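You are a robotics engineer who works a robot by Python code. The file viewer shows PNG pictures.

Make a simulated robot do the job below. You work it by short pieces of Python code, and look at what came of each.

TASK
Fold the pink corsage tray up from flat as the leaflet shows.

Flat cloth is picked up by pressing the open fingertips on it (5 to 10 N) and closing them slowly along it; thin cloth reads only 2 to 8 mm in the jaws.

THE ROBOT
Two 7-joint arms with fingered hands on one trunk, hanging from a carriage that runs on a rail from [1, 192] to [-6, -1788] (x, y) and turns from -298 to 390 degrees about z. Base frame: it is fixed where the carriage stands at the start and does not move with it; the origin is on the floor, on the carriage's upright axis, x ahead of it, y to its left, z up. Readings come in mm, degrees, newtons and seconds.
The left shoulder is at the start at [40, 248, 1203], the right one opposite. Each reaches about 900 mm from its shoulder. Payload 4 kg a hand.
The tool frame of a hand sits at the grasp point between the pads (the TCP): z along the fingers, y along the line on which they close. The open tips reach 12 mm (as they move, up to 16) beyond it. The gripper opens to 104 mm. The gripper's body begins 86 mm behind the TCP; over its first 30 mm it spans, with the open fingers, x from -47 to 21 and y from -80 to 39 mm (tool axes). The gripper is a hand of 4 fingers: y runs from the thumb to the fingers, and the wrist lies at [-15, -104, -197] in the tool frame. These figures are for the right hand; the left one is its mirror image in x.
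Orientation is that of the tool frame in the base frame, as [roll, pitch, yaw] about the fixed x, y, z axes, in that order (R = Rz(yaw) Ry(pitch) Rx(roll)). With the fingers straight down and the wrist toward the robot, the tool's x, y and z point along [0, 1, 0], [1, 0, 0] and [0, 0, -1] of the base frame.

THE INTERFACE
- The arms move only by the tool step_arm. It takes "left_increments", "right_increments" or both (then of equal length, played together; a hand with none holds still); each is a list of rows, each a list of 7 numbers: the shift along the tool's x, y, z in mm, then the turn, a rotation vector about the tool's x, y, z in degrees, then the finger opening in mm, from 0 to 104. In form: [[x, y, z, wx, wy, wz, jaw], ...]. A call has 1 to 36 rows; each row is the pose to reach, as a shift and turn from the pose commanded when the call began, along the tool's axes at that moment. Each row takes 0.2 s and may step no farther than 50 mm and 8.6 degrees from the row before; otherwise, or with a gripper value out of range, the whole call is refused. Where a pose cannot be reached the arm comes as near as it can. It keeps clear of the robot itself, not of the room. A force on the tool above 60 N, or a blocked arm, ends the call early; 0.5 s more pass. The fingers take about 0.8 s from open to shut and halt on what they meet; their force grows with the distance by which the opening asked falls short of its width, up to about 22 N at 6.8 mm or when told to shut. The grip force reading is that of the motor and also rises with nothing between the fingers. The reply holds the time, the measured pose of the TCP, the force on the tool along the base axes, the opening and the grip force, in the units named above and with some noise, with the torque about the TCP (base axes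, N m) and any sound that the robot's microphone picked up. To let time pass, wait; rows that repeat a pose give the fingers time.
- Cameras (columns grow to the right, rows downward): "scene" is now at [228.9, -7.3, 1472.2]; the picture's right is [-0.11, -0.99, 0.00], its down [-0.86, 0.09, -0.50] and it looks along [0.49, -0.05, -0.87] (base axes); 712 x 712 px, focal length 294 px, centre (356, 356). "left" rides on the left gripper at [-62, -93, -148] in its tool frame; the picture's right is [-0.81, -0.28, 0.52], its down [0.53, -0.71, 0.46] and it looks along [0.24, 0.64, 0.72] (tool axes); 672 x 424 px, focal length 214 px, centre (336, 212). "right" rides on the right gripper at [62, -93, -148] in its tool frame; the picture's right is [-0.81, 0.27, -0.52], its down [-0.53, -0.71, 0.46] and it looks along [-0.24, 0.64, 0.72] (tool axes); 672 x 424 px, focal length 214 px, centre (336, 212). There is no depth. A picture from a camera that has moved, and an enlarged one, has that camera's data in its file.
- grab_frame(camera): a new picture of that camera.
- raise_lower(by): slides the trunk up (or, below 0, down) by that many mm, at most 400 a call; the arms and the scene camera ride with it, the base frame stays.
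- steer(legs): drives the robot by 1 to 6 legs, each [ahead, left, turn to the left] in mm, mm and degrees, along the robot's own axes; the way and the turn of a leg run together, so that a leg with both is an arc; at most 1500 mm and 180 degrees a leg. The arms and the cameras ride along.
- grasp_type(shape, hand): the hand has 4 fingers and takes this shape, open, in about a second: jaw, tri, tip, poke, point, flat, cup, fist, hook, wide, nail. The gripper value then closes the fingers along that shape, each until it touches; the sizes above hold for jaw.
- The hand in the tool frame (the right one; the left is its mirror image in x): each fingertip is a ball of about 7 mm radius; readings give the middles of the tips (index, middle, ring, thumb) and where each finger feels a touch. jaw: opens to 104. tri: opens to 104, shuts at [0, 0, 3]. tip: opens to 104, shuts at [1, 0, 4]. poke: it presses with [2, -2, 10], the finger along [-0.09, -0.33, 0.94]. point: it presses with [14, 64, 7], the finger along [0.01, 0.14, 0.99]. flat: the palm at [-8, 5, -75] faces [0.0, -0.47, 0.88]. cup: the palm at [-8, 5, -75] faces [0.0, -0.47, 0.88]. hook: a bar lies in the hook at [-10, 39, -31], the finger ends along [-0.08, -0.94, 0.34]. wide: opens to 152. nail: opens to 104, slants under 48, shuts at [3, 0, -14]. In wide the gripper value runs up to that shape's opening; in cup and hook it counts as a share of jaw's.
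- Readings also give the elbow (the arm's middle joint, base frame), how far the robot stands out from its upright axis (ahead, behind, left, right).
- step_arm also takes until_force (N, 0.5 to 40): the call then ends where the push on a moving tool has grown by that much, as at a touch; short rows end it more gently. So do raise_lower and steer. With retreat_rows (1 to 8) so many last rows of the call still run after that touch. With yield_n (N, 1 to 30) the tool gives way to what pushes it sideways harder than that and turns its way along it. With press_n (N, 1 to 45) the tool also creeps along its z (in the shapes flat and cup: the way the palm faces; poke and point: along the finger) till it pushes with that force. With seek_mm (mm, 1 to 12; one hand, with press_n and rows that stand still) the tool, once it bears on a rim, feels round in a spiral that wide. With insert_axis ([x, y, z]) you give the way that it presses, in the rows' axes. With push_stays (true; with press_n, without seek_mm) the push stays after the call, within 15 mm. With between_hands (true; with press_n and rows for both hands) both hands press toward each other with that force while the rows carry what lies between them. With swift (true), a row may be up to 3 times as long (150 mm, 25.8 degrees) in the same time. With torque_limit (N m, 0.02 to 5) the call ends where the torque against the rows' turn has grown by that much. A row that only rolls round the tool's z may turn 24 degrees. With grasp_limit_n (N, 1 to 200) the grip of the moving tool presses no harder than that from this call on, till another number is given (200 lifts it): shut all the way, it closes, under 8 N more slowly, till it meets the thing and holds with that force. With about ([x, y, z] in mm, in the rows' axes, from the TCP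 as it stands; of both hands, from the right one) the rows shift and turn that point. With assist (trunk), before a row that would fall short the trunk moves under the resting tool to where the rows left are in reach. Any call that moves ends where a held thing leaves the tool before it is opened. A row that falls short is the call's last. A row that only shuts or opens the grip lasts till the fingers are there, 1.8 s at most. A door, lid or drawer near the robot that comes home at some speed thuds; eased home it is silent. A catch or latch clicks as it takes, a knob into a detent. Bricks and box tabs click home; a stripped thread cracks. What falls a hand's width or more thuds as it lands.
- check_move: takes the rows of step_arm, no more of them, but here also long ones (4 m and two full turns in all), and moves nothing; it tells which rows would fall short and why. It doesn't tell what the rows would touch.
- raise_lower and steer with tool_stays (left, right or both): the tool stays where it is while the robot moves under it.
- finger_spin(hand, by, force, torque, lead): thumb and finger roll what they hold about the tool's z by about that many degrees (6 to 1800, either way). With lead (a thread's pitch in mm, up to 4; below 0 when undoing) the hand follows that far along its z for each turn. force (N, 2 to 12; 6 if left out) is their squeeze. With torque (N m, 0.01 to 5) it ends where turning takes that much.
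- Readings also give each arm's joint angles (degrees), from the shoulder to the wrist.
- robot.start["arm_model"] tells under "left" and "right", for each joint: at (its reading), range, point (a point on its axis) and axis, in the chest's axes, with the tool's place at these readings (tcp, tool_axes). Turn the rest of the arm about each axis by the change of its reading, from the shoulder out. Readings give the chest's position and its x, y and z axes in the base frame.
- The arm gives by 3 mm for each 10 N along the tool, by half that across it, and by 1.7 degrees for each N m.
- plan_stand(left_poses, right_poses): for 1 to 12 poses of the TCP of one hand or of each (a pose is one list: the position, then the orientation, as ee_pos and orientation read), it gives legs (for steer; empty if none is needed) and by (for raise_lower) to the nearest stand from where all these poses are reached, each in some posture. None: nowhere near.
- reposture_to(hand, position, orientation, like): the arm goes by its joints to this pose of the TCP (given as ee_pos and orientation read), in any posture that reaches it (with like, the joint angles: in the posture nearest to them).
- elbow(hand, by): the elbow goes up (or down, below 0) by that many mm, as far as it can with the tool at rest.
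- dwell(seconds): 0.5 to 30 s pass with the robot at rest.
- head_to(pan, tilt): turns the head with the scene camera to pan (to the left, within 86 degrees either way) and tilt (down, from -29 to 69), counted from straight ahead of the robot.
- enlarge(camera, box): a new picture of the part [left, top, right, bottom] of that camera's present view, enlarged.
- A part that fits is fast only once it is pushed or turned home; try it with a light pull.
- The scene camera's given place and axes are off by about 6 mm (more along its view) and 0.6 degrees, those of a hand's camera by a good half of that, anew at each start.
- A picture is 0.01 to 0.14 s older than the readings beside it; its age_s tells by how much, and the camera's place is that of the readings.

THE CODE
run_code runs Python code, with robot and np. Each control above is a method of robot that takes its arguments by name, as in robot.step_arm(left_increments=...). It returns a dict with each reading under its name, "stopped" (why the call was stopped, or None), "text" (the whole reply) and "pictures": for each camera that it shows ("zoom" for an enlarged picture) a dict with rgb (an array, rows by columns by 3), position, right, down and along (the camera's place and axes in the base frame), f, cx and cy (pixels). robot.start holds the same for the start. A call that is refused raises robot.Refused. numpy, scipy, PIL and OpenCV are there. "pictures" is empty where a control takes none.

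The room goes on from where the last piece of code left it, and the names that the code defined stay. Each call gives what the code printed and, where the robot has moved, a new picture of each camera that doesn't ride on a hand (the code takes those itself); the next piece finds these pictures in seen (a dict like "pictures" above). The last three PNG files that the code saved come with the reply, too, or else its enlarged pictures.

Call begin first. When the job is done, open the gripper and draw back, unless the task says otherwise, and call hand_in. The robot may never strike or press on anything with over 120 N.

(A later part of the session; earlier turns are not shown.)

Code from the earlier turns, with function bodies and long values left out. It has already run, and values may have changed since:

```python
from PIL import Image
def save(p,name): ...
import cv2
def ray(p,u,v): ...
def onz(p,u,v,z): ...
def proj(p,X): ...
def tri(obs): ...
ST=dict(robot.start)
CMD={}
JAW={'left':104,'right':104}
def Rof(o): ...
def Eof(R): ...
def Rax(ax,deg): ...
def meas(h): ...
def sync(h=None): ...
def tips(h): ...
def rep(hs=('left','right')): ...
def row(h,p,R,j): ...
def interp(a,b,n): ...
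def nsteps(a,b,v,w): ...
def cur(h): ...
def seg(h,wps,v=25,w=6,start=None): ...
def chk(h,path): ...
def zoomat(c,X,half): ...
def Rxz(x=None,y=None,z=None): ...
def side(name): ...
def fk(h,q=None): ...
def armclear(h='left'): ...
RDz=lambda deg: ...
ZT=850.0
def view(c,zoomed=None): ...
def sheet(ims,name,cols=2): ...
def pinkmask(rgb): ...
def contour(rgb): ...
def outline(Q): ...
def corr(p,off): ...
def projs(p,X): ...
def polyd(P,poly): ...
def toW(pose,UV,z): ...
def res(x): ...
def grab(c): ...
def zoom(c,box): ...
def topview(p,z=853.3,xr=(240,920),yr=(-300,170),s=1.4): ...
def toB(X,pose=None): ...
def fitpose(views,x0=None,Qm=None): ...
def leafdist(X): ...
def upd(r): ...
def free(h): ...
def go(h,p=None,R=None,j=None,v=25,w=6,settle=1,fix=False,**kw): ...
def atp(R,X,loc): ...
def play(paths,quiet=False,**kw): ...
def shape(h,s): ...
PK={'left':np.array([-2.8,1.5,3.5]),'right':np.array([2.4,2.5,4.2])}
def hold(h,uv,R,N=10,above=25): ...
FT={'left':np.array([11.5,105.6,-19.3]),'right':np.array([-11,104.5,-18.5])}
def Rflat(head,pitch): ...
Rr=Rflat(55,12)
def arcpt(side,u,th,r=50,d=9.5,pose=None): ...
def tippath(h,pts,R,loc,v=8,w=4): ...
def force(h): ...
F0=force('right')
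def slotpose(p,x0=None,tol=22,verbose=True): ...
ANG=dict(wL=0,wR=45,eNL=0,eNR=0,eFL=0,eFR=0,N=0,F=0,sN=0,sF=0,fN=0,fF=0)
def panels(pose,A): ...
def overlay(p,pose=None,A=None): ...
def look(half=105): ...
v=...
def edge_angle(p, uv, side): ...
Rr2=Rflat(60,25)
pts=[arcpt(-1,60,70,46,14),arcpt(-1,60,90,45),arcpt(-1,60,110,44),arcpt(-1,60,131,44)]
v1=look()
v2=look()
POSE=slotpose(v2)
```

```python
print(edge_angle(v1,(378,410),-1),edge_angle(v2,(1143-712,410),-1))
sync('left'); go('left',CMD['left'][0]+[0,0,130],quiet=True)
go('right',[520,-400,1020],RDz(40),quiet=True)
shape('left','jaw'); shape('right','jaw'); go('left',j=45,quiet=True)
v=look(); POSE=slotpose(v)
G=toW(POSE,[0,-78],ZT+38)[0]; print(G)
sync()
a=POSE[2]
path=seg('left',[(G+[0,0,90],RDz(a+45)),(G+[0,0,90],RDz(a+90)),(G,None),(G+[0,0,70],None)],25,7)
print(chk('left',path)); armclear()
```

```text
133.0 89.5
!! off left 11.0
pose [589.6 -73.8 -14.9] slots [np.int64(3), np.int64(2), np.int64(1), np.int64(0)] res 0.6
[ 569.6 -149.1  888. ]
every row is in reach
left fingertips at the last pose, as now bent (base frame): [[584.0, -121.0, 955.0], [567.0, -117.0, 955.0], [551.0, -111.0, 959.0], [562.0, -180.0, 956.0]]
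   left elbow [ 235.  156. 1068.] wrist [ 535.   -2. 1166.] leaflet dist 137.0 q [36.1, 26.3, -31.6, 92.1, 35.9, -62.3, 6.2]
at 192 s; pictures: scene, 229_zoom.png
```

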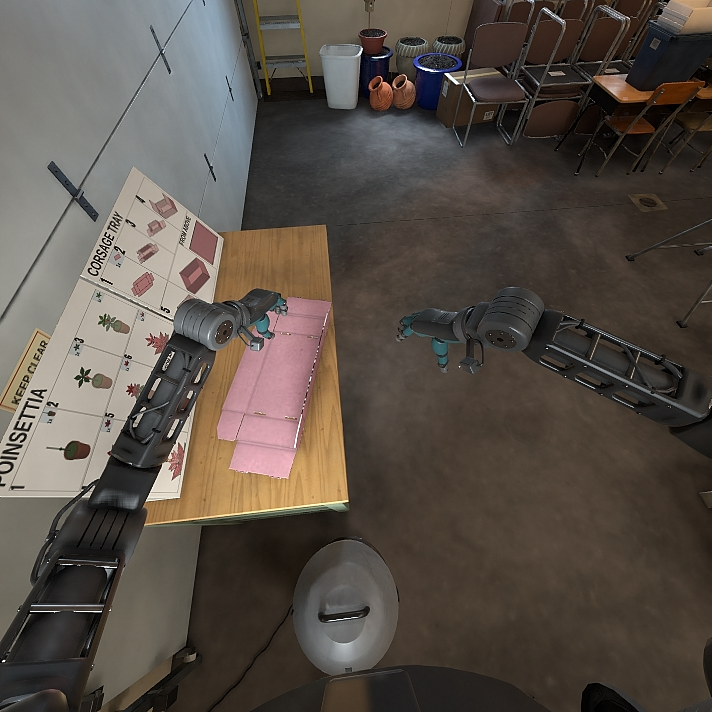

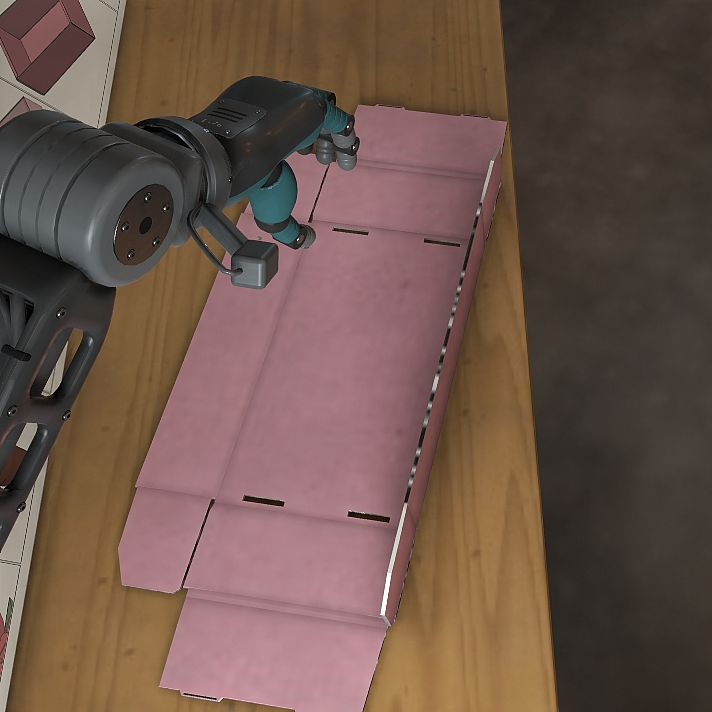

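```python
go('left',G+[0,0,90],RDz(a+45),quiet=True); armclear()
go('left',G+[0,0,60],RDz(a+90),quiet=True); armclear()
go('left',G,v=8,until_force=3); print(toB(tips('left'))); armclear()
save(look(),'a.png'); save(grab('right'),'b.png')
```

```text
left elbow [ 252.   54. 1048.] wrist [ 472. -190. 1177.] leaflet dist 202.0 q [37.2, 8.9, -44.1, 96.3, -3.5, -105.2, 67.7]
   left elbow [ 232.  -78. 1051.] wrist [ 527. -247. 1146.] leaflet dist 318.0 q [33.6, -16.1, -25.1, 73.7, -38.6, -115.2, 88.6]
t 199.3 stopped: None
  left [ 569.1 -149.5  889. ] [-179.7   -0.2  165.1] F [1. 0. 0.] T [-0.03, 0.01, -0.01] w 45.3 g 0.1
[[   5.2  -48.6   35.2]
 [ -11.9  -48.5   34.9]
 [ -28.2  -48.9   39. ]
 [  -0.5 -108.3   36.3]]
   left elbow [ 242.  -44. 1047.] wrist [ 528. -246. 1087.] leaflet dist 286.0 q [35.1, -9.4, -34.6, 67.5, -24.1, -112.1, 100.3]
at 199 s; pictures: scene, a.png, b.png
```

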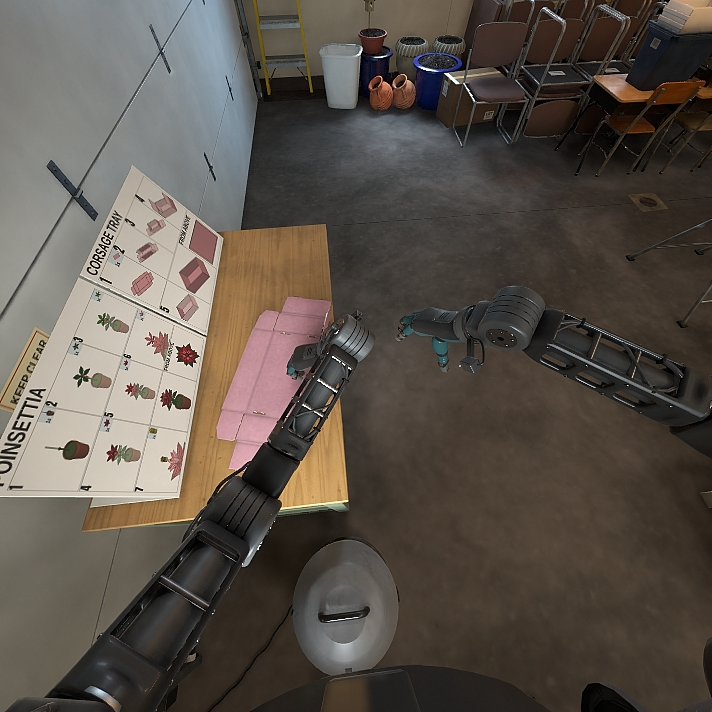

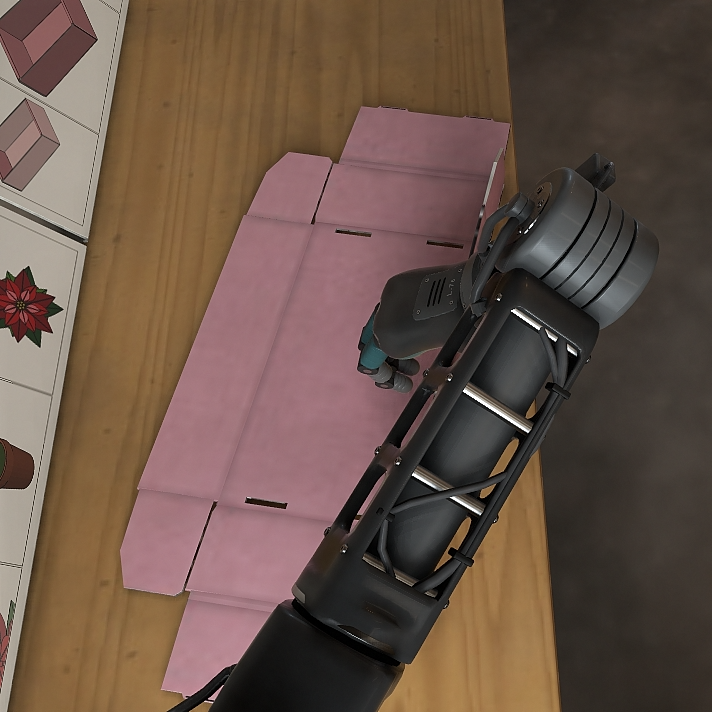

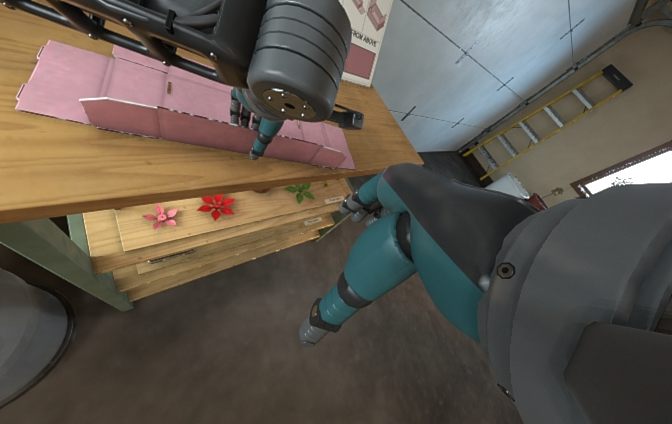

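```python
go('right',[470,-540,1050],RDz(40),quiet=True)
go('left',j=20,quiet=True)
go('left',j=0,grasp_limit_n=10,settle=3); print(toB(tips('left')))
def Tb(pose): return np.array([pose[0],pose[1],0.]),Rax([0,0,1],pose[2])
def carry_path(h,poses,dz=0,v=10,w=3):
    p,R=CMD[h]; o,B=Tb(POSE); pl=B.T@(p-o); Rl=B.T@R
    out=[]; a=np.array(POSE,float); 
    for b in poses:
        b=np.array(b,float); n=int(max(1,np.ceil(np.linalg.norm((b-a)[:2])/v),np.ceil(abs(b[2]-a[2])/w)))
        for t in np.arange(1,n+1)/n:
            o,B=Tb(a+(b-a)*t); out.append((o+B@pl+[0,0,dz],B@Rl,JAW[h]))
        a=b
    return out
path=carry_path('left',[(570,-115,-35),(560,-122,-90),(550,-120,-150),(545,-112,-180)],dz=2)
print(len(path),chk('left',path))
```

```text
t 203.3 stopped: None
  left [ 568.7 -149.1  887.6] [179.8  -0.2 165.2] F [ 0.  -0.3  0.7] T [0.0, 0.02, -0.03] w 0.0 g 10.4
  > left_touch: [[-6.6, -0.8, 4.8], [11.5, -1.2, 5.9], [27.0, -0.8, 0.8], [0.1, -4.3, 3.2]]
[[  5.1 -72.6  33. ]
 [-11.8 -73.5  34.1]
 [-27.9 -74.4  37.7]
 [ -1.4 -89.4  34.3]]
56 every row is in reach
left fingertips at the last pose, as now bent (base frame): [[537.0, -39.0, 886.0], [554.0, -39.0, 886.0], [570.0, -38.0, 890.0], [543.0, -23.0, 887.0]]
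at 203 s; pictures: scene
```

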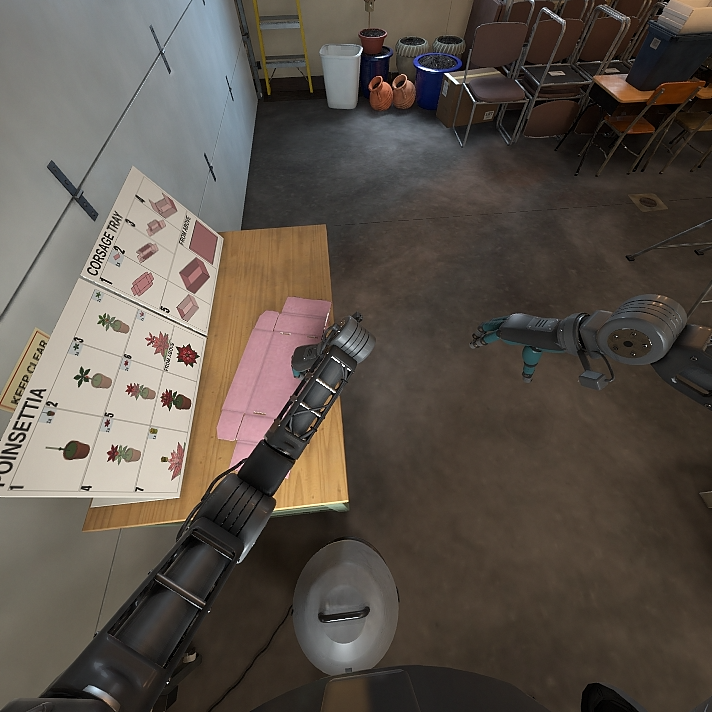

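```python
play({'left':path[:16]},until_force=8); armclear()
v=look(115); P_=slotpose(v,[565,-118,-60]); Image.fromarray(overlay(v,P_)).save('a.png')
```

```text
t 207.6 stopped: None
  left [ 496.8 -156.1  889.4] [180.   -0.4 119.2] F [ 0.5 -0.2 -0.7] T [0.01, -0.01, 0.06] w 0.4 g 10.1
  > left_touch: [[-6.5, 1.5, 3.9], [9.3, -1.0, 4.6], -, [-0.1, -4.1, 1.2]]
   left elbow [ 204.   91. 1020.] wrist [ 398. -195. 1089.] leaflet dist 180.0 q [27.9, 16.0, -54.4, 103.1, -5.0, -101.3, 78.7]
slots found []
at 208 s; pictures: scene, a.png
```

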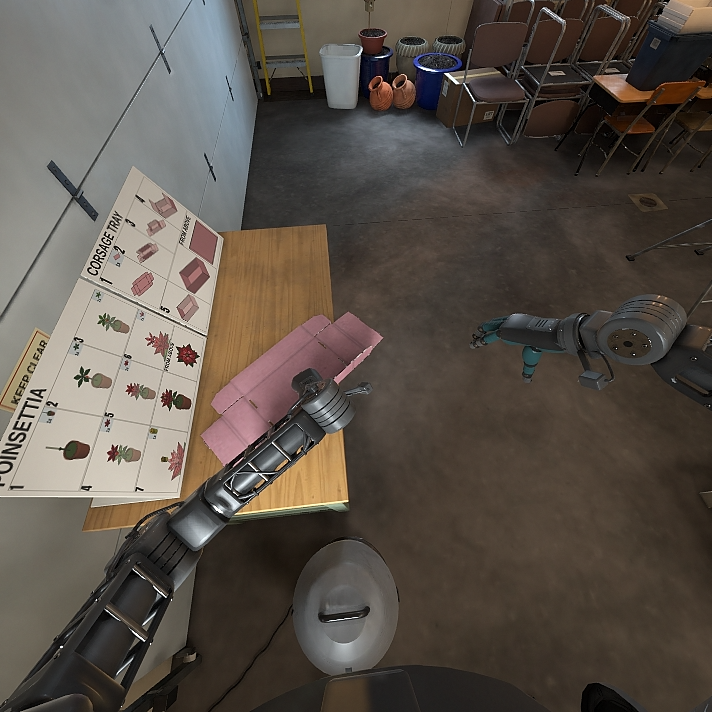

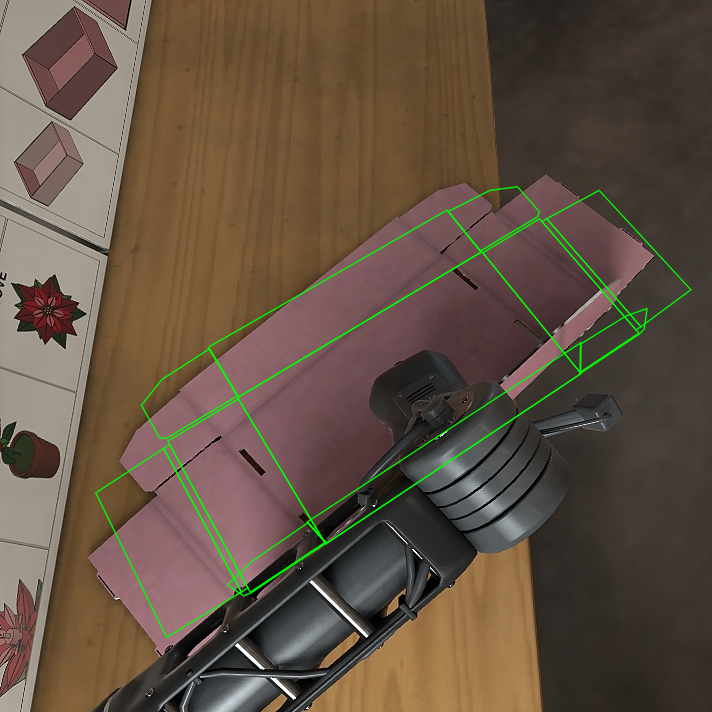

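```python
POSE=slotpose(v,[565,-100,-51])
path=carry_path('left',[(560,-130,-65),(555,-132,-100)],dz=0)
play({'left':path},until_force=8); armclear()
POSE=np.array([555,-132,-100.]); v=look(125); POSE=slotpose(v); Image.fromarray(overlay(v)).save('a.png')
```

```text
slots found [(np.int64(1), array([509.8,  13.7]))]
t 211.5 stopped: None
  left [ 466.2 -117.1  890.8] [180.   -0.1  69.9] F [-0.4  1.1 -0.2] T [0.03, -0.02, 0.03] w 0.1 g 10.0
  > left_touch: [[-7.3, 1.6, 3.5], [9.1, -0.9, 3.6], -, [1.4, -2.7, 1.8]]
   left elbow [ 174.  221. 1071.] wrist [ 374.  -69. 1089.] leaflet dist 142.0 q [27.2, 41.4, -55.1, 117.6, 21.4, -68.2, 42.4]
slots found []
at 211 s; pictures: scene, a.png
```

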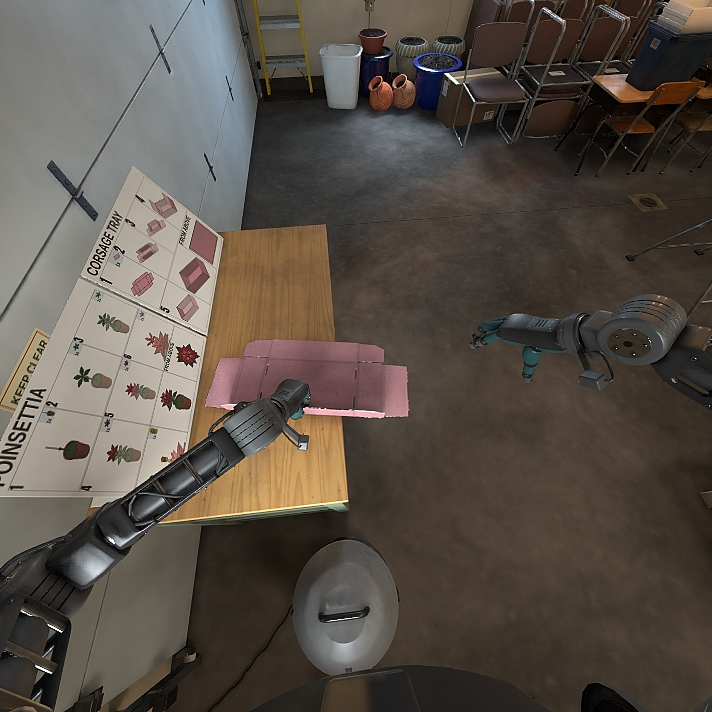

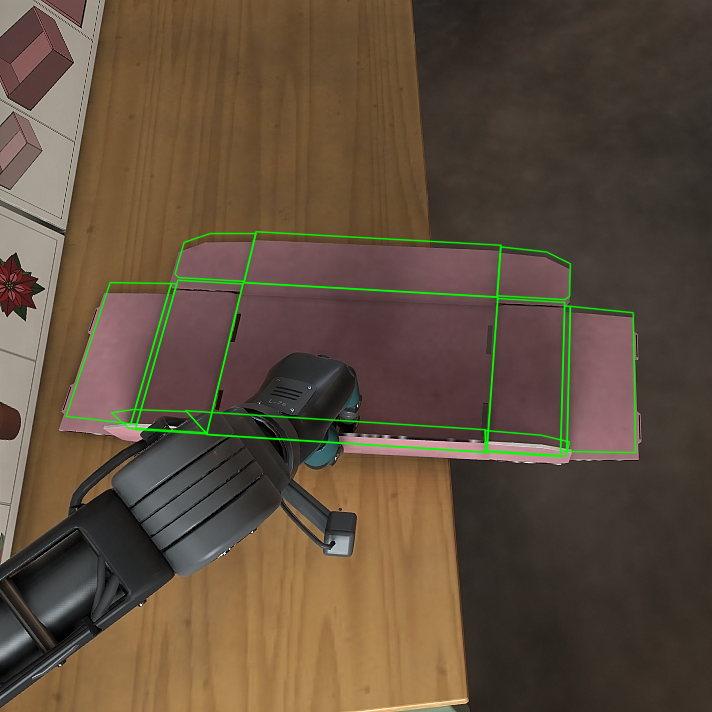

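```python
POSE=np.array([546,-130,-99.])
path=carry_path('left',[(545,-125,-140),(540,-114,-180)],dz=0)
for i in range(0,len(path),7):
    r=play({'left':path[i:i+7]},until_force=8,quiet=True); armclear(); print(r['stopped'],ST['left_wrist_force'])
    P=fk('left'); X=np.vstack([np.linspace(P[1],P[3],10),np.linspace(P[3],P[5],10)])
    if r['stopped'] or leafdist(X).min()<85 or P[3][1]>350: break
print(i,len(path))
v=look(125); save(v,'a.png')
```

```text
left elbow [ 176.  256. 1107.] wrist [ 406.  -11. 1089.] leaflet dist 128.0 q [31.8, 49.4, -56.1, 113.7, 43.2, -54.2, 15.9]
None [0.6, 0.1, -0.7]
   left elbow [ 190.  263. 1128.] wrist [ 456.   34. 1089.] leaflet dist 111.0 q [38.0, 51.2, -57.8, 104.3, 70.3, -51.1, -20.7]
None [-0.7, 0.7, 0.1]
   left elbow [ 216.  247. 1129.] wrist [ 511.   58. 1088.] leaflet dist 103.0 q [43.7, 47.3, -58.2, 91.8, 88.6, -60.6, -52.4]
None [-0.2, -0.6, -0.6]
   left elbow [ 255.  209. 1129.] wrist [ 573.   63. 1088.] leaflet dist 115.0 q [49.8, 38.9, -58.4, 75.4, 96.0, -76.2, -77.9]
None [0.3, -0.7, -0.5]
21 28
at 219 s; pictures: scene, a.png
```

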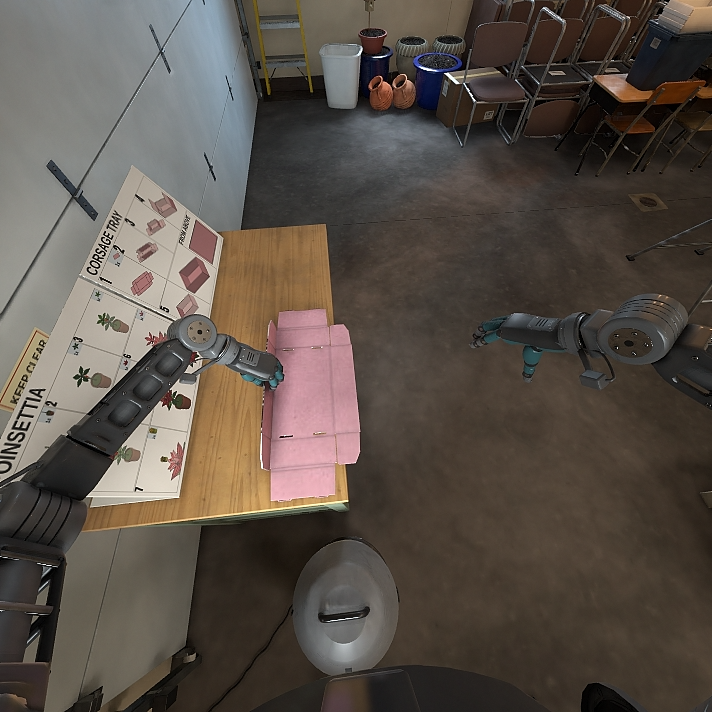

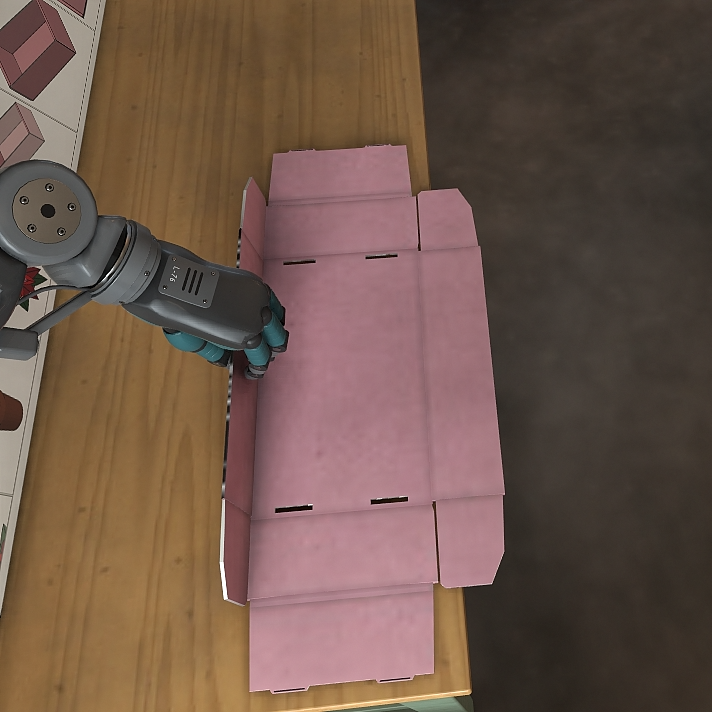

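```python
go('left',j=40,quiet=True,grasp_limit_n=200,settle=2)
go('left',CMD['left'][0]+[0,0,75],v=12,quiet=True)
ANG.update(wL=90,wR=0)
POSE=np.array([540,-114,0.]); v=look(); POSE=slotpose(v); Image.fromarray(overlay(v)).save('a.png')
def hold2(h,uv,head,j=80,N=15):
    R=RDz(POSE[2]+head); X=toW(POSE,uv,853+10.5)[0]
    go(h,X+[0,0,85],R,j,quiet=True); go(h,X+[0,0,15],R,v=12,quiet=True,until_force=4)
    go(h,X+[0,0,-8],R,v=3,until_force=3,quiet=True)
    play({h:[cur(h)]*7},press_n=N,push_stays=True); print('held at',toB(tips(h)).tolist())
hold2('left',[0,6],0); armclear()
```

```text
pose [ 536.9 -113.9   -1.1] slots [np.int64(2), np.int64(3), np.int64(0), np.int64(1)] res 0.6
t 234.2 stopped: None
  left [ 538.4 -107.5  864.5] [179.    0.1  88.8] F [-5.5  2.4 16.7] T [0.11, -0.3, 0.05] w 79.1 g 0.1
  > left_touch: [-, [9.0, 45.8, 12.3], -, [-3.0, -54.9, 10.2]]
held at [[46.518886752274256, 0.5181987019867054, 11.297840546810107], [45.94958179956233, 17.718254332331302, 10.857411002082586], [48.90184658481631, 34.12126169765095, 14.880529445655725], [-47.480744215038804, 6.9467033163838385, 10.946121295656212]]
   left elbow [ 220.  192. 1076.] wrist [ 432.  -90. 1060.] leaflet dist 124.0 q [37.0, 35.2, -62.9, 102.7, 15.6, -70.1, 61.3]
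at 234 s; pictures: scene, a.png
```

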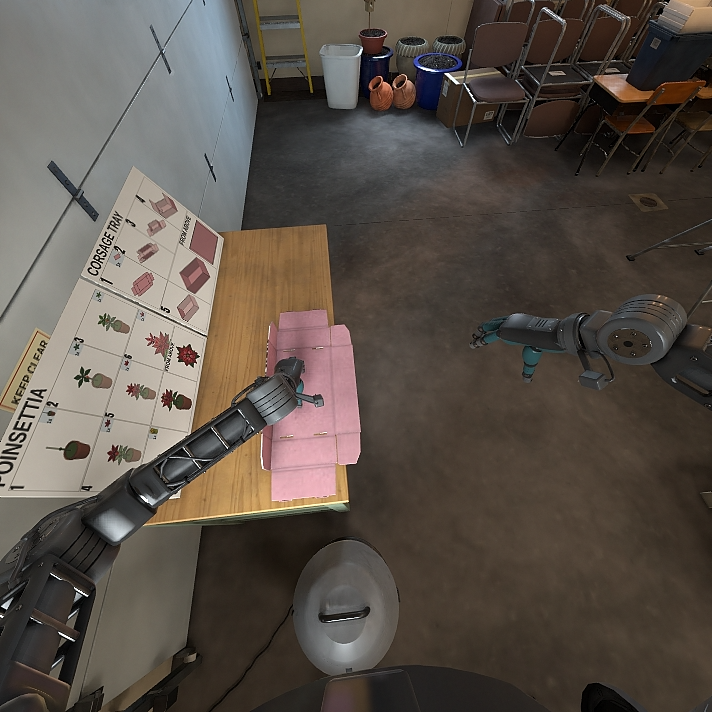

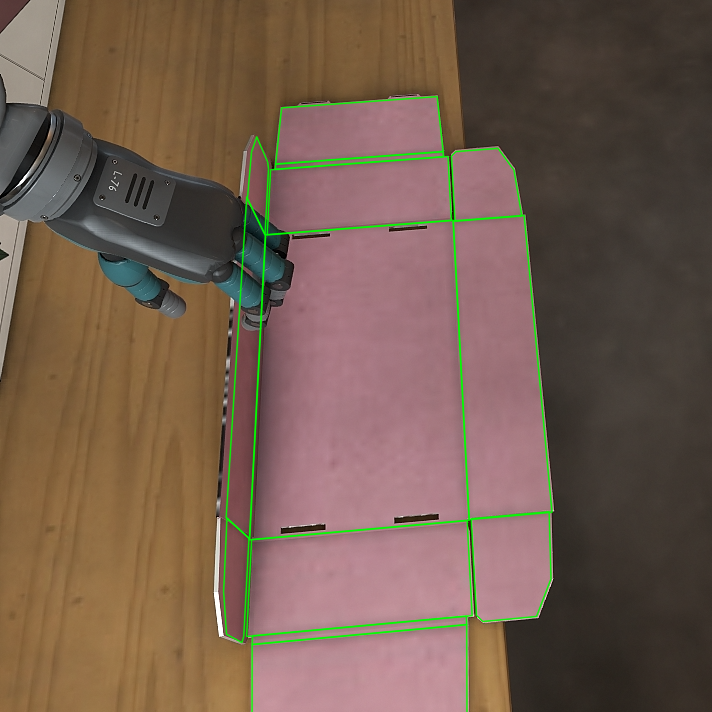

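```python
shape('right','flat')
Rr=Rflat(66,12); Rr2=Rflat(68,25)
go('right',atp(Rr,toW(POSE,[12,-190],900)[0],FT['right']),Rr,quiet=True)
go('right',atp(Rr,toW(POSE,[12,-165],829)[0],FT['right']),Rr,v=12,until_force=4,quiet=True); print(toB(tips('right')))
go('right',atp(Rr,toW(POSE,[12,-125],829)[0],FT['right']),Rr,v=5,until_force=4); print(toB(tips('right')))
F0=force('right')
for ths in [[10,25],[45,60]]:
    play({'right':tippath('right',[arcpt(-1,12,th,47) for th in ths],Rr,FT['right'],v=5)},until_force=12)
    print(ths,np.round(force('right')-F0,2).tolist(),toB(tips('right'))[1],ST['left_wrist_force'],toB(tips('left'))[1])
v=look(); POSE=slotpose(v); ANG['wR']=60; Image.fromarray(overlay(v)).save('a.png')
```

```text
[[ -12.  -167.   -22.3]
 [  14.3 -163.9  -20.6]
 [  29.2 -180.   -18.1]
 [ -54.5 -193.8   -7.4]]
t 244.2 stopped: None
  right [ 495.9 -322.2  782.8] [163.7  -0.1 156.1] F [-0.5  1.2  0.1] T [0.0, 0.0, -0.04] w 0.0 g 0.1
  > left_touch: [-, [8.5, 48.2, 11.3], -, [-4.3, -53.0, 11.0]]
[[ -14.9 -127.7  -20.6]
 [  11.4 -124.6  -19. ]
 [  26.3 -140.8  -16.6]
 [ -57.3 -154.6   -6. ]]
t 247.1 stopped: None
  right [ 498.9 -323.   814.4] [164.7  -0.2 155.9] F [-1.1 -0.4 -4.4] T [-0.33, 0.14, 0.1] w 0.0 g 0.1
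  > left_touch: [-, [6.9, 47.5, 12.0], -, [-3.6, -53.4, 10.6]]
  > right_touch: [-, [-9.1, 96.7, -39.9], -, -]
[10, 25] [-1.13, -1.12, -5.28] [  14.7 -122.4   13.4] [-2.2, 1.2, 14.6] [49.6 17.9 12.6]
t 249.8 stopped: None
  right [ 498.8 -309.3  839.3] [164.7  -0.3 155.6] F [-1.6 -5.1 -4.9] T [-0.18, 0.16, -0.13] w 0.0 g 0.1
  > left_touch: [[-10.1, 51.2, 10.5], [8.0, 47.9, 12.0], -, [-2.9, -53.9, 11.2]]
  > right_touch: [-, [-8.1, 109.3, -23.9], -, -]
[45, 60] [-1.09, -4.96, -4.72] [  14.4 -111.9   32. ] [-0.9, 2.2, 15.8] [51.7 16.9 14.5]
pose [ 540.4 -112.7   -0.6] slots [np.int64(2), np.int64(3), np.int64(0), np.int64(1)] res 2.2
at 251 s; pictures: scene, a.png
```

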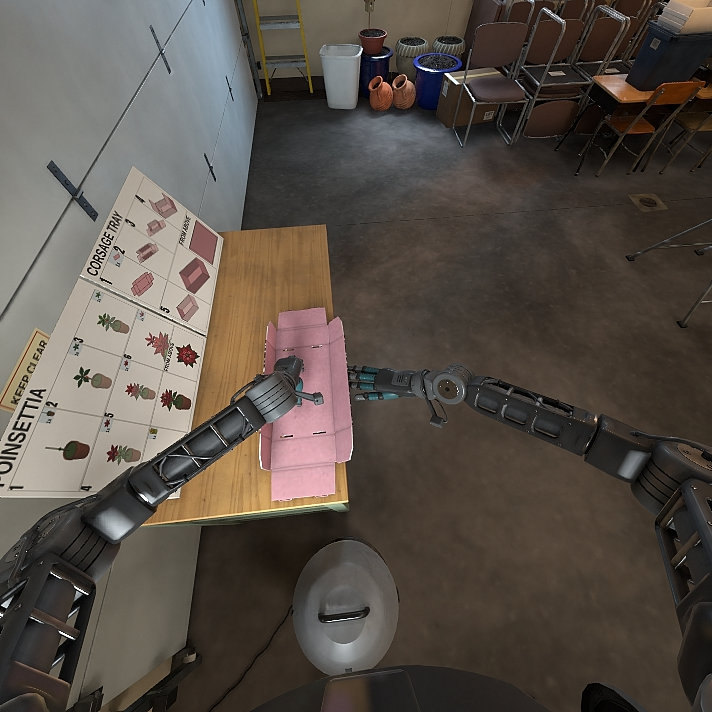

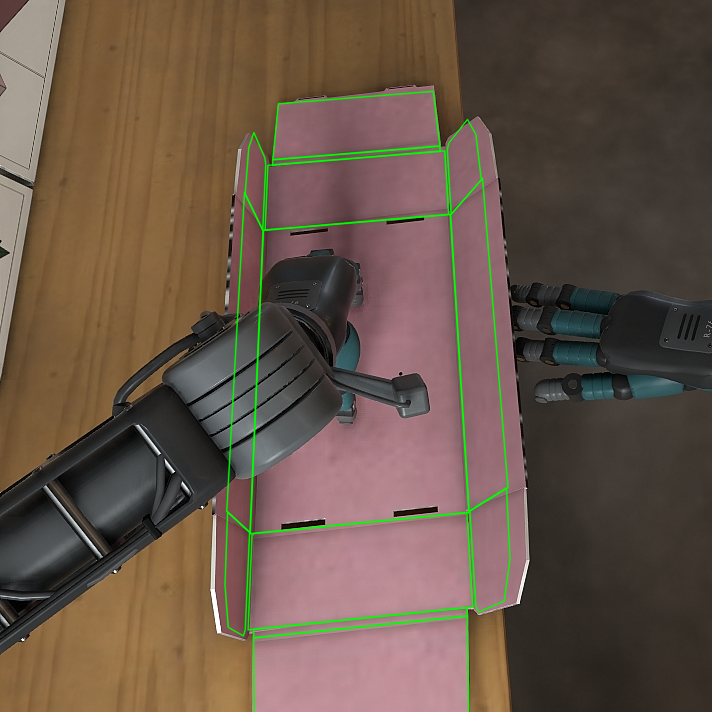

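```python
POSE=np.array([538,-112.5,-0.8])
play({'right':tippath('right',[arcpt(-1,12,th,47) for th in [75,90]],Rr,FT['right'],v=5)},until_force=14)
print(toB(tips('right'))[1],toB(tips('left'))[1]); v=look(); POSE=slotpose(v)
pts=[arcpt(-1,12,105,44),arcpt(-1,12,120,44),arcpt(-1,12,133,44)]
play({'right':tippath('right',pts,[Rr2]*3,FT['right'],v=5,w=2.5)},until_force=14)
print(np.round(force('right')-F0,2).tolist(),toB(tips('right'))[1],ST['left_wrist_force'])
v1=look()
play({'right':tippath('right',[arcpt(-1,12,110,46),arcpt(-1,12,90,48),arcpt(-1,12,60,55,20)],Rr2,FT['right'],v=6)})
upd(robot.dwell(seconds=1)); v2=look(); POSE=slotpose(v2); ANG['wR']=90
sheet([overlay(v1),overlay(v2)],'a.png')
```

```text
!! off right 4.7
t 252.4 stopped: None
  right [ 503.9 -285.2  851.5] [164.2  -0.3 155.1] F [ 0.2 -4.4 -2.3] T [0.04, 0.11, -0.26] w 0.0 g 0.0
  > left_touch: [-, [7.1, 49.1, 10.2], -, [-3.2, -53.6, 10.5]]
  > right_touch: [-, [-8.1, 115.4, -22.1], -, -]
[ 19.6 -88.6  52.8] [51.7 16.5 12.3]
pose [ 539.4 -110.6    0.3] slots [np.int64(2), np.int64(3), np.int64(0), np.int64(1)] res 0.5
!! off right 6.8
t 255.8 stopped: None
  right [ 507.4 -258.   871.5] [175.9  -0.2 157.3] F [-1.  -3.7  2.6] T [0.39, -0.2, -0.07] w 95.9 g 0.0
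  > left_touch: [[-9.4, 49.5, 11.4], [8.7, 46.0, 11.0], -, [-2.8, -53.8, 10.5]]
  > right_touch: [-, [-6.4, 112.8, -16.8], -, -]
[-1.15, -4.29, 2.84] [ 17.7 -55.9  46.9] [0.6, 0.9, 14.1]
t 260.2 stopped: None
  right [ 503.3 -322.6  864.8] [176.9  -0.2 157.6] F [-0.7 -0.6 -0.1] T [0.01, -0.01, 0.0] w 95.9 g 0.0
  > left_touch: [-, [8.8, 46.9, 10.5], -, [-3.1, -53.3, 9.4]]
pose [ 539.4 -110.3    0.3] slots [np.int64(2), np.int64(3), np.int64(0), np.int64(1)] res 0.3
at 261 s; pictures: scene, a.png
```

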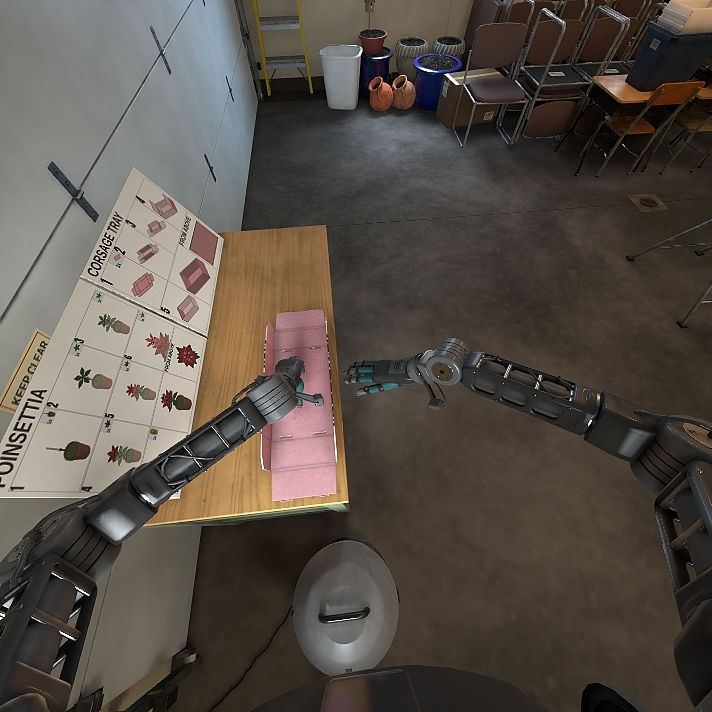

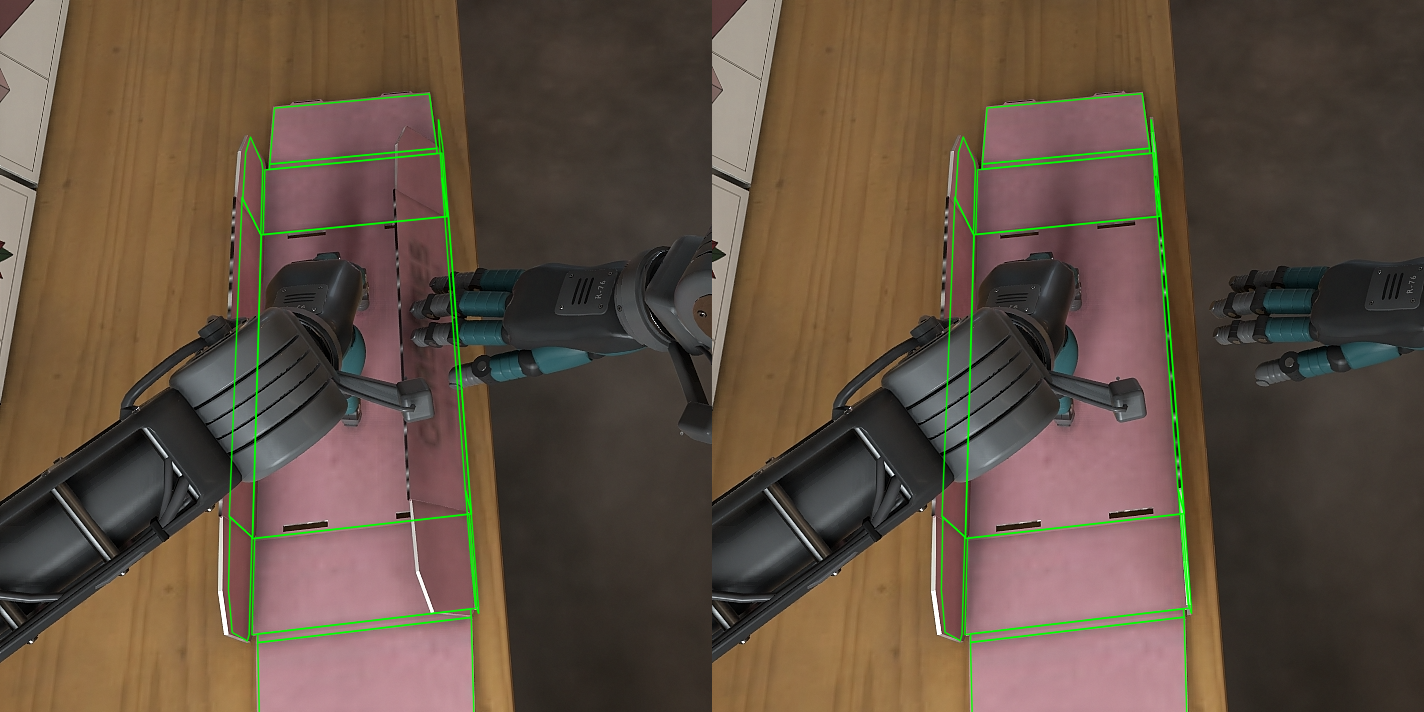

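```python
def wall_angle(p,side,lo=60,hi=125):
    g=p['rgb'].astype('f4'); sc=cv2.GaussianBlur(np.abs(g[...,0]-g[...,1])/(g[...,0]+20),(0,0),0.8); out=[]
    for th in np.arange(lo,hi,.5):
        t=np.radians(th); U=np.linspace(-120,120,120)
        uv=projs(p,toW(POSE,np.c_[U,U*0+side*(78+59.5*np.cos(t))],ZT+2+59.5*np.sin(t)))-.5
        s=cv2.remap(sc,uv[None,:,0].astype('f4'),uv[None,:,1].astype('f4'),cv2.INTER_LINEAR)[0]
        out.append((np.mean(np.minimum(s,0.25)),th))
    return min(out)[1]
print(wall_angle(v2,1),wall_angle(v2,-1))
upd(robot.dwell(seconds=20)); v3=look(); print(wall_angle(v3,1),wall_angle(v3,-1))
save(zoomat('scene',toW(POSE,[-160,0],870)[0],52),'a.png')
```

```text
84.0 88.5
84.0 88.5
at 281 s; pictures: scene, a.png
```

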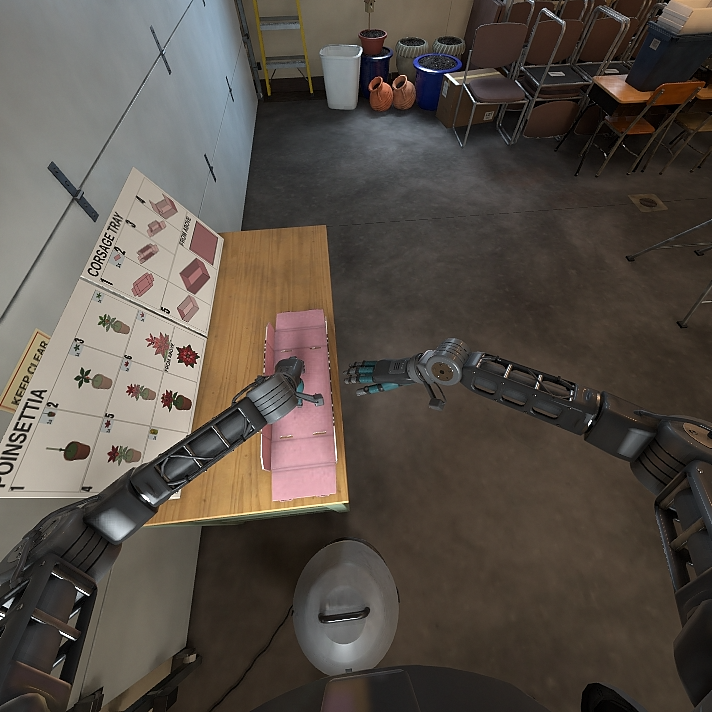

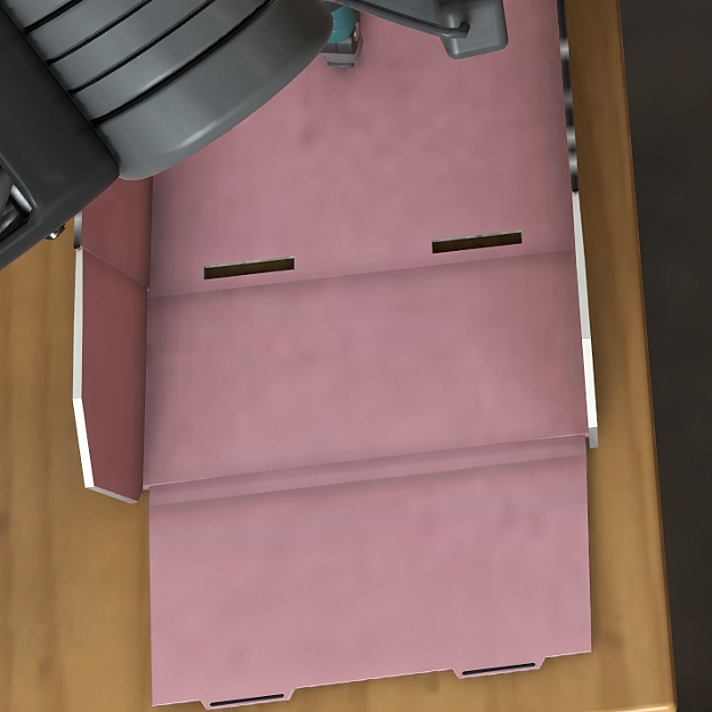

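```python
def Rpoke(head,t=-8): return RDz(head)@Rax([1,0,0],t)
def earpt(e,s,ph,r=42,d=10,z=43):
    f=np.radians(ph); u=124.5+r*np.cos(f)+d*np.sin(f); v=78-r*np.sin(f)+d*np.cos(f)
    return toW(POSE,[e*u,s*v],ZT+z)[0]
go('right',CMD['right'][0]+[0,-30,90],quiet=True)
shape('right','poke')
h='right'
pts=[earpt(1,-1,0,d=22,z=100),earpt(1,-1,0,d=22)]+[earpt(1,-1,ph) for ph in range(0,136,15)]
Rs=[Rpoke(30)]*2+[Rpoke(30+40*ph/135) for ph in range(0,136,15)]
path=tippath(h,pts,Rs,PK[h],v=20,w=7); print(chk(h,path))
```

```text
every row is in reach
right fingertips at the last pose, as now bent (base frame): [[643.0, -151.0, 891.0], [648.0, -167.0, 936.0], [662.0, -177.0, 942.0], [631.0, -156.0, 932.0]]
at 283 s; pictures: scene
```

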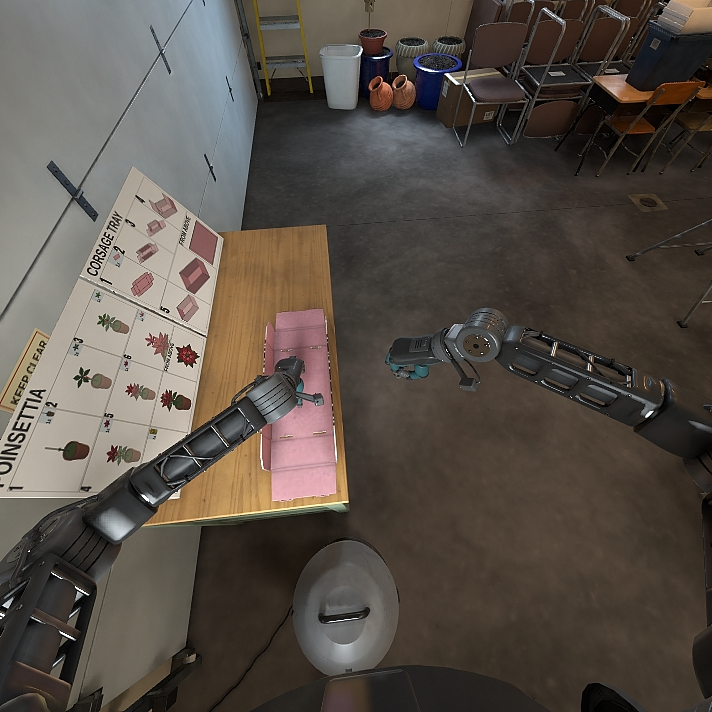

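```python
go(h,atp(Rs[0],pts[0],PK[h]),Rs[0],quiet=True)
go(h,atp(Rs[1],pts[1],PK[h]),Rs[1],v=8,until_force=3); print(toB(tips(h)))
F0=force(h)
play({h:tippath(h,pts[2:8],Rs[2:8],PK[h],v=5,w=3)},until_force=6); print(force(h)-F0,toB(tips(h))[0])
ANG.update(eFR=75,wL=85)
v=zoomat('scene',toW(POSE,[130,-20],870)[0],60); sheet([v['rgb'],overlay(v)],'a.png'); save(grab('left'),'b.png')
```

```text
t 288.6 stopped: None
  right [ 705.7 -212.8  896.5] [172.2   0.3 120.2] F [-0.3 -0.4 -0.1] T [0.0, -0.01, -0.01] w 0.0 g 0.0
  > left_touch: [-, [9.3, 46.5, 11.5], -, [-2.7, -54.3, 10.2]]
[[ 164.4 -102.7   43.2]
 [ 161.  -116.    92.2]
 [ 165.2 -132.   100.2]
 [ 155.8 -102.1   86.5]]
t 293.3 stopped: stopped in row 14 (right hand): the force on the tool changed by as much as was asked; the commanded pose now lies on the row's line, as far along as the tool got
  right [ 702.5 -169.9  898. ] [171.3   0.  134.7] F [ 1.  -2.4  1.2] T [0.05, 0.03, -0.01] w 0.0 g 0.0
  > left_touch: [[-10.1, 49.6, 11.0], [8.9, 45.8, 11.0], -, [-2.7, -53.9, 9.6]]
  > right_touch: [[7.8, 6.8, -9.4], -, -, -]
[ 2.2 -1.6  0.6] [161.5 -58.3  44.9]
at 294 s; pictures: scene, a.png, b.png
```

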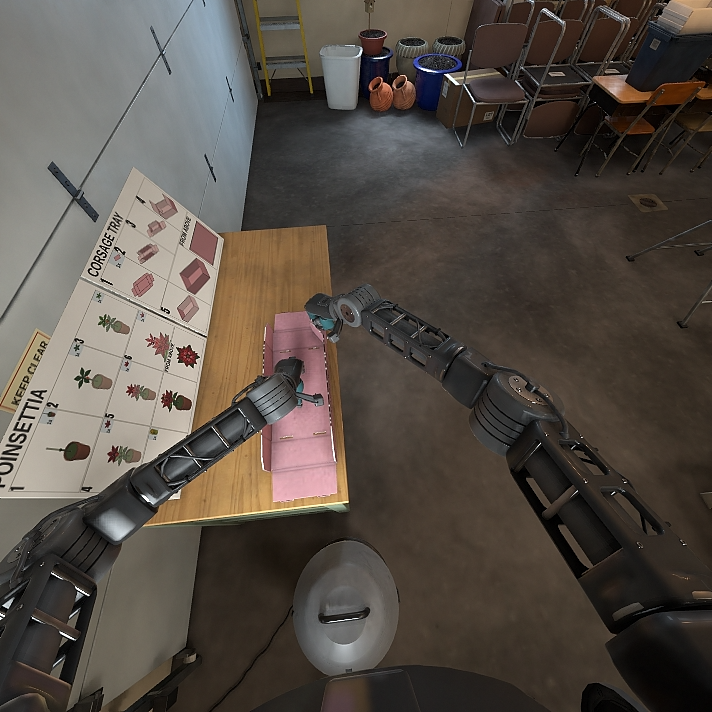

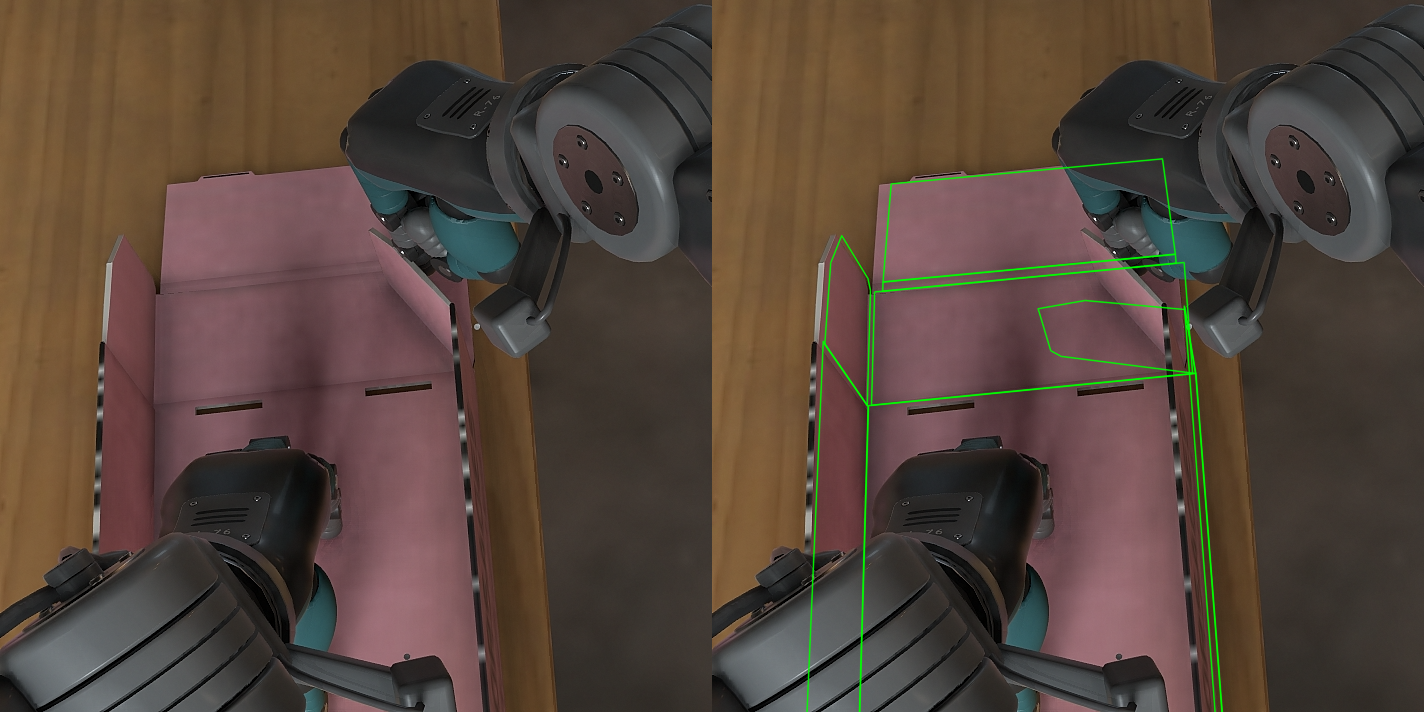

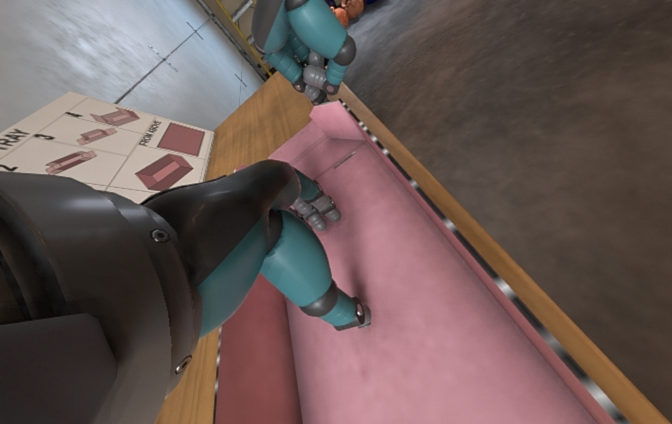

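```python
POSE=slotpose(look())
def ear_sweep(h,e,s,phs,heads,r=48,z=41,lim=9,t=-8):
    pts=[earpt(e,s,ph,r=r,z=z) for ph in phs]; Rs=[Rpoke(x,t) for x in heads]
    rr=play({h:tippath(h,pts,Rs,PK[h],v=4,w=3)},until_force=lim); print(phs[-1],force(h)-F0,toB(tips(h))[0]); return rr
r=ear_sweep(h,1,-1,[50,65,80,95],[45,50,55,60])
ANG.update(eFR=95)
v=zoomat('scene',toW(POSE,[130,-20],870)[0],60); sheet([v['rgb'],overlay(v)],'a.png'); save(grab('left'),'b.png')
```

```text
pose [ 539.  -108.9    0.9] slots [np.int64(2), np.int64(3), np.int64(0), np.int64(1)] res 0.5
t 296.2 stopped: stopped in row 6 (right hand): the force on the tool changed by as much as was asked; the commanded pose now lies on the row's line, as far along as the tool got
  right [ 706.8 -166.   898.1] [172.5   0.  134.7] F [ 0.2 -5.9  3.2] T [0.05, 0.03, 0.06] w 0.0 g 0.0
  > left_touch: [[-9.6, 50.8, 11.6], [8.4, 45.7, 11.2], -, [-3.0, -54.3, 10.3]]
  > right_touch: [[8.9, 3.5, -9.9], -, -, -]
95 [-0.  -6.4  3. ] [167.2 -56.   44.4]
at 297 s; pictures: scene, a.png, b.png
```

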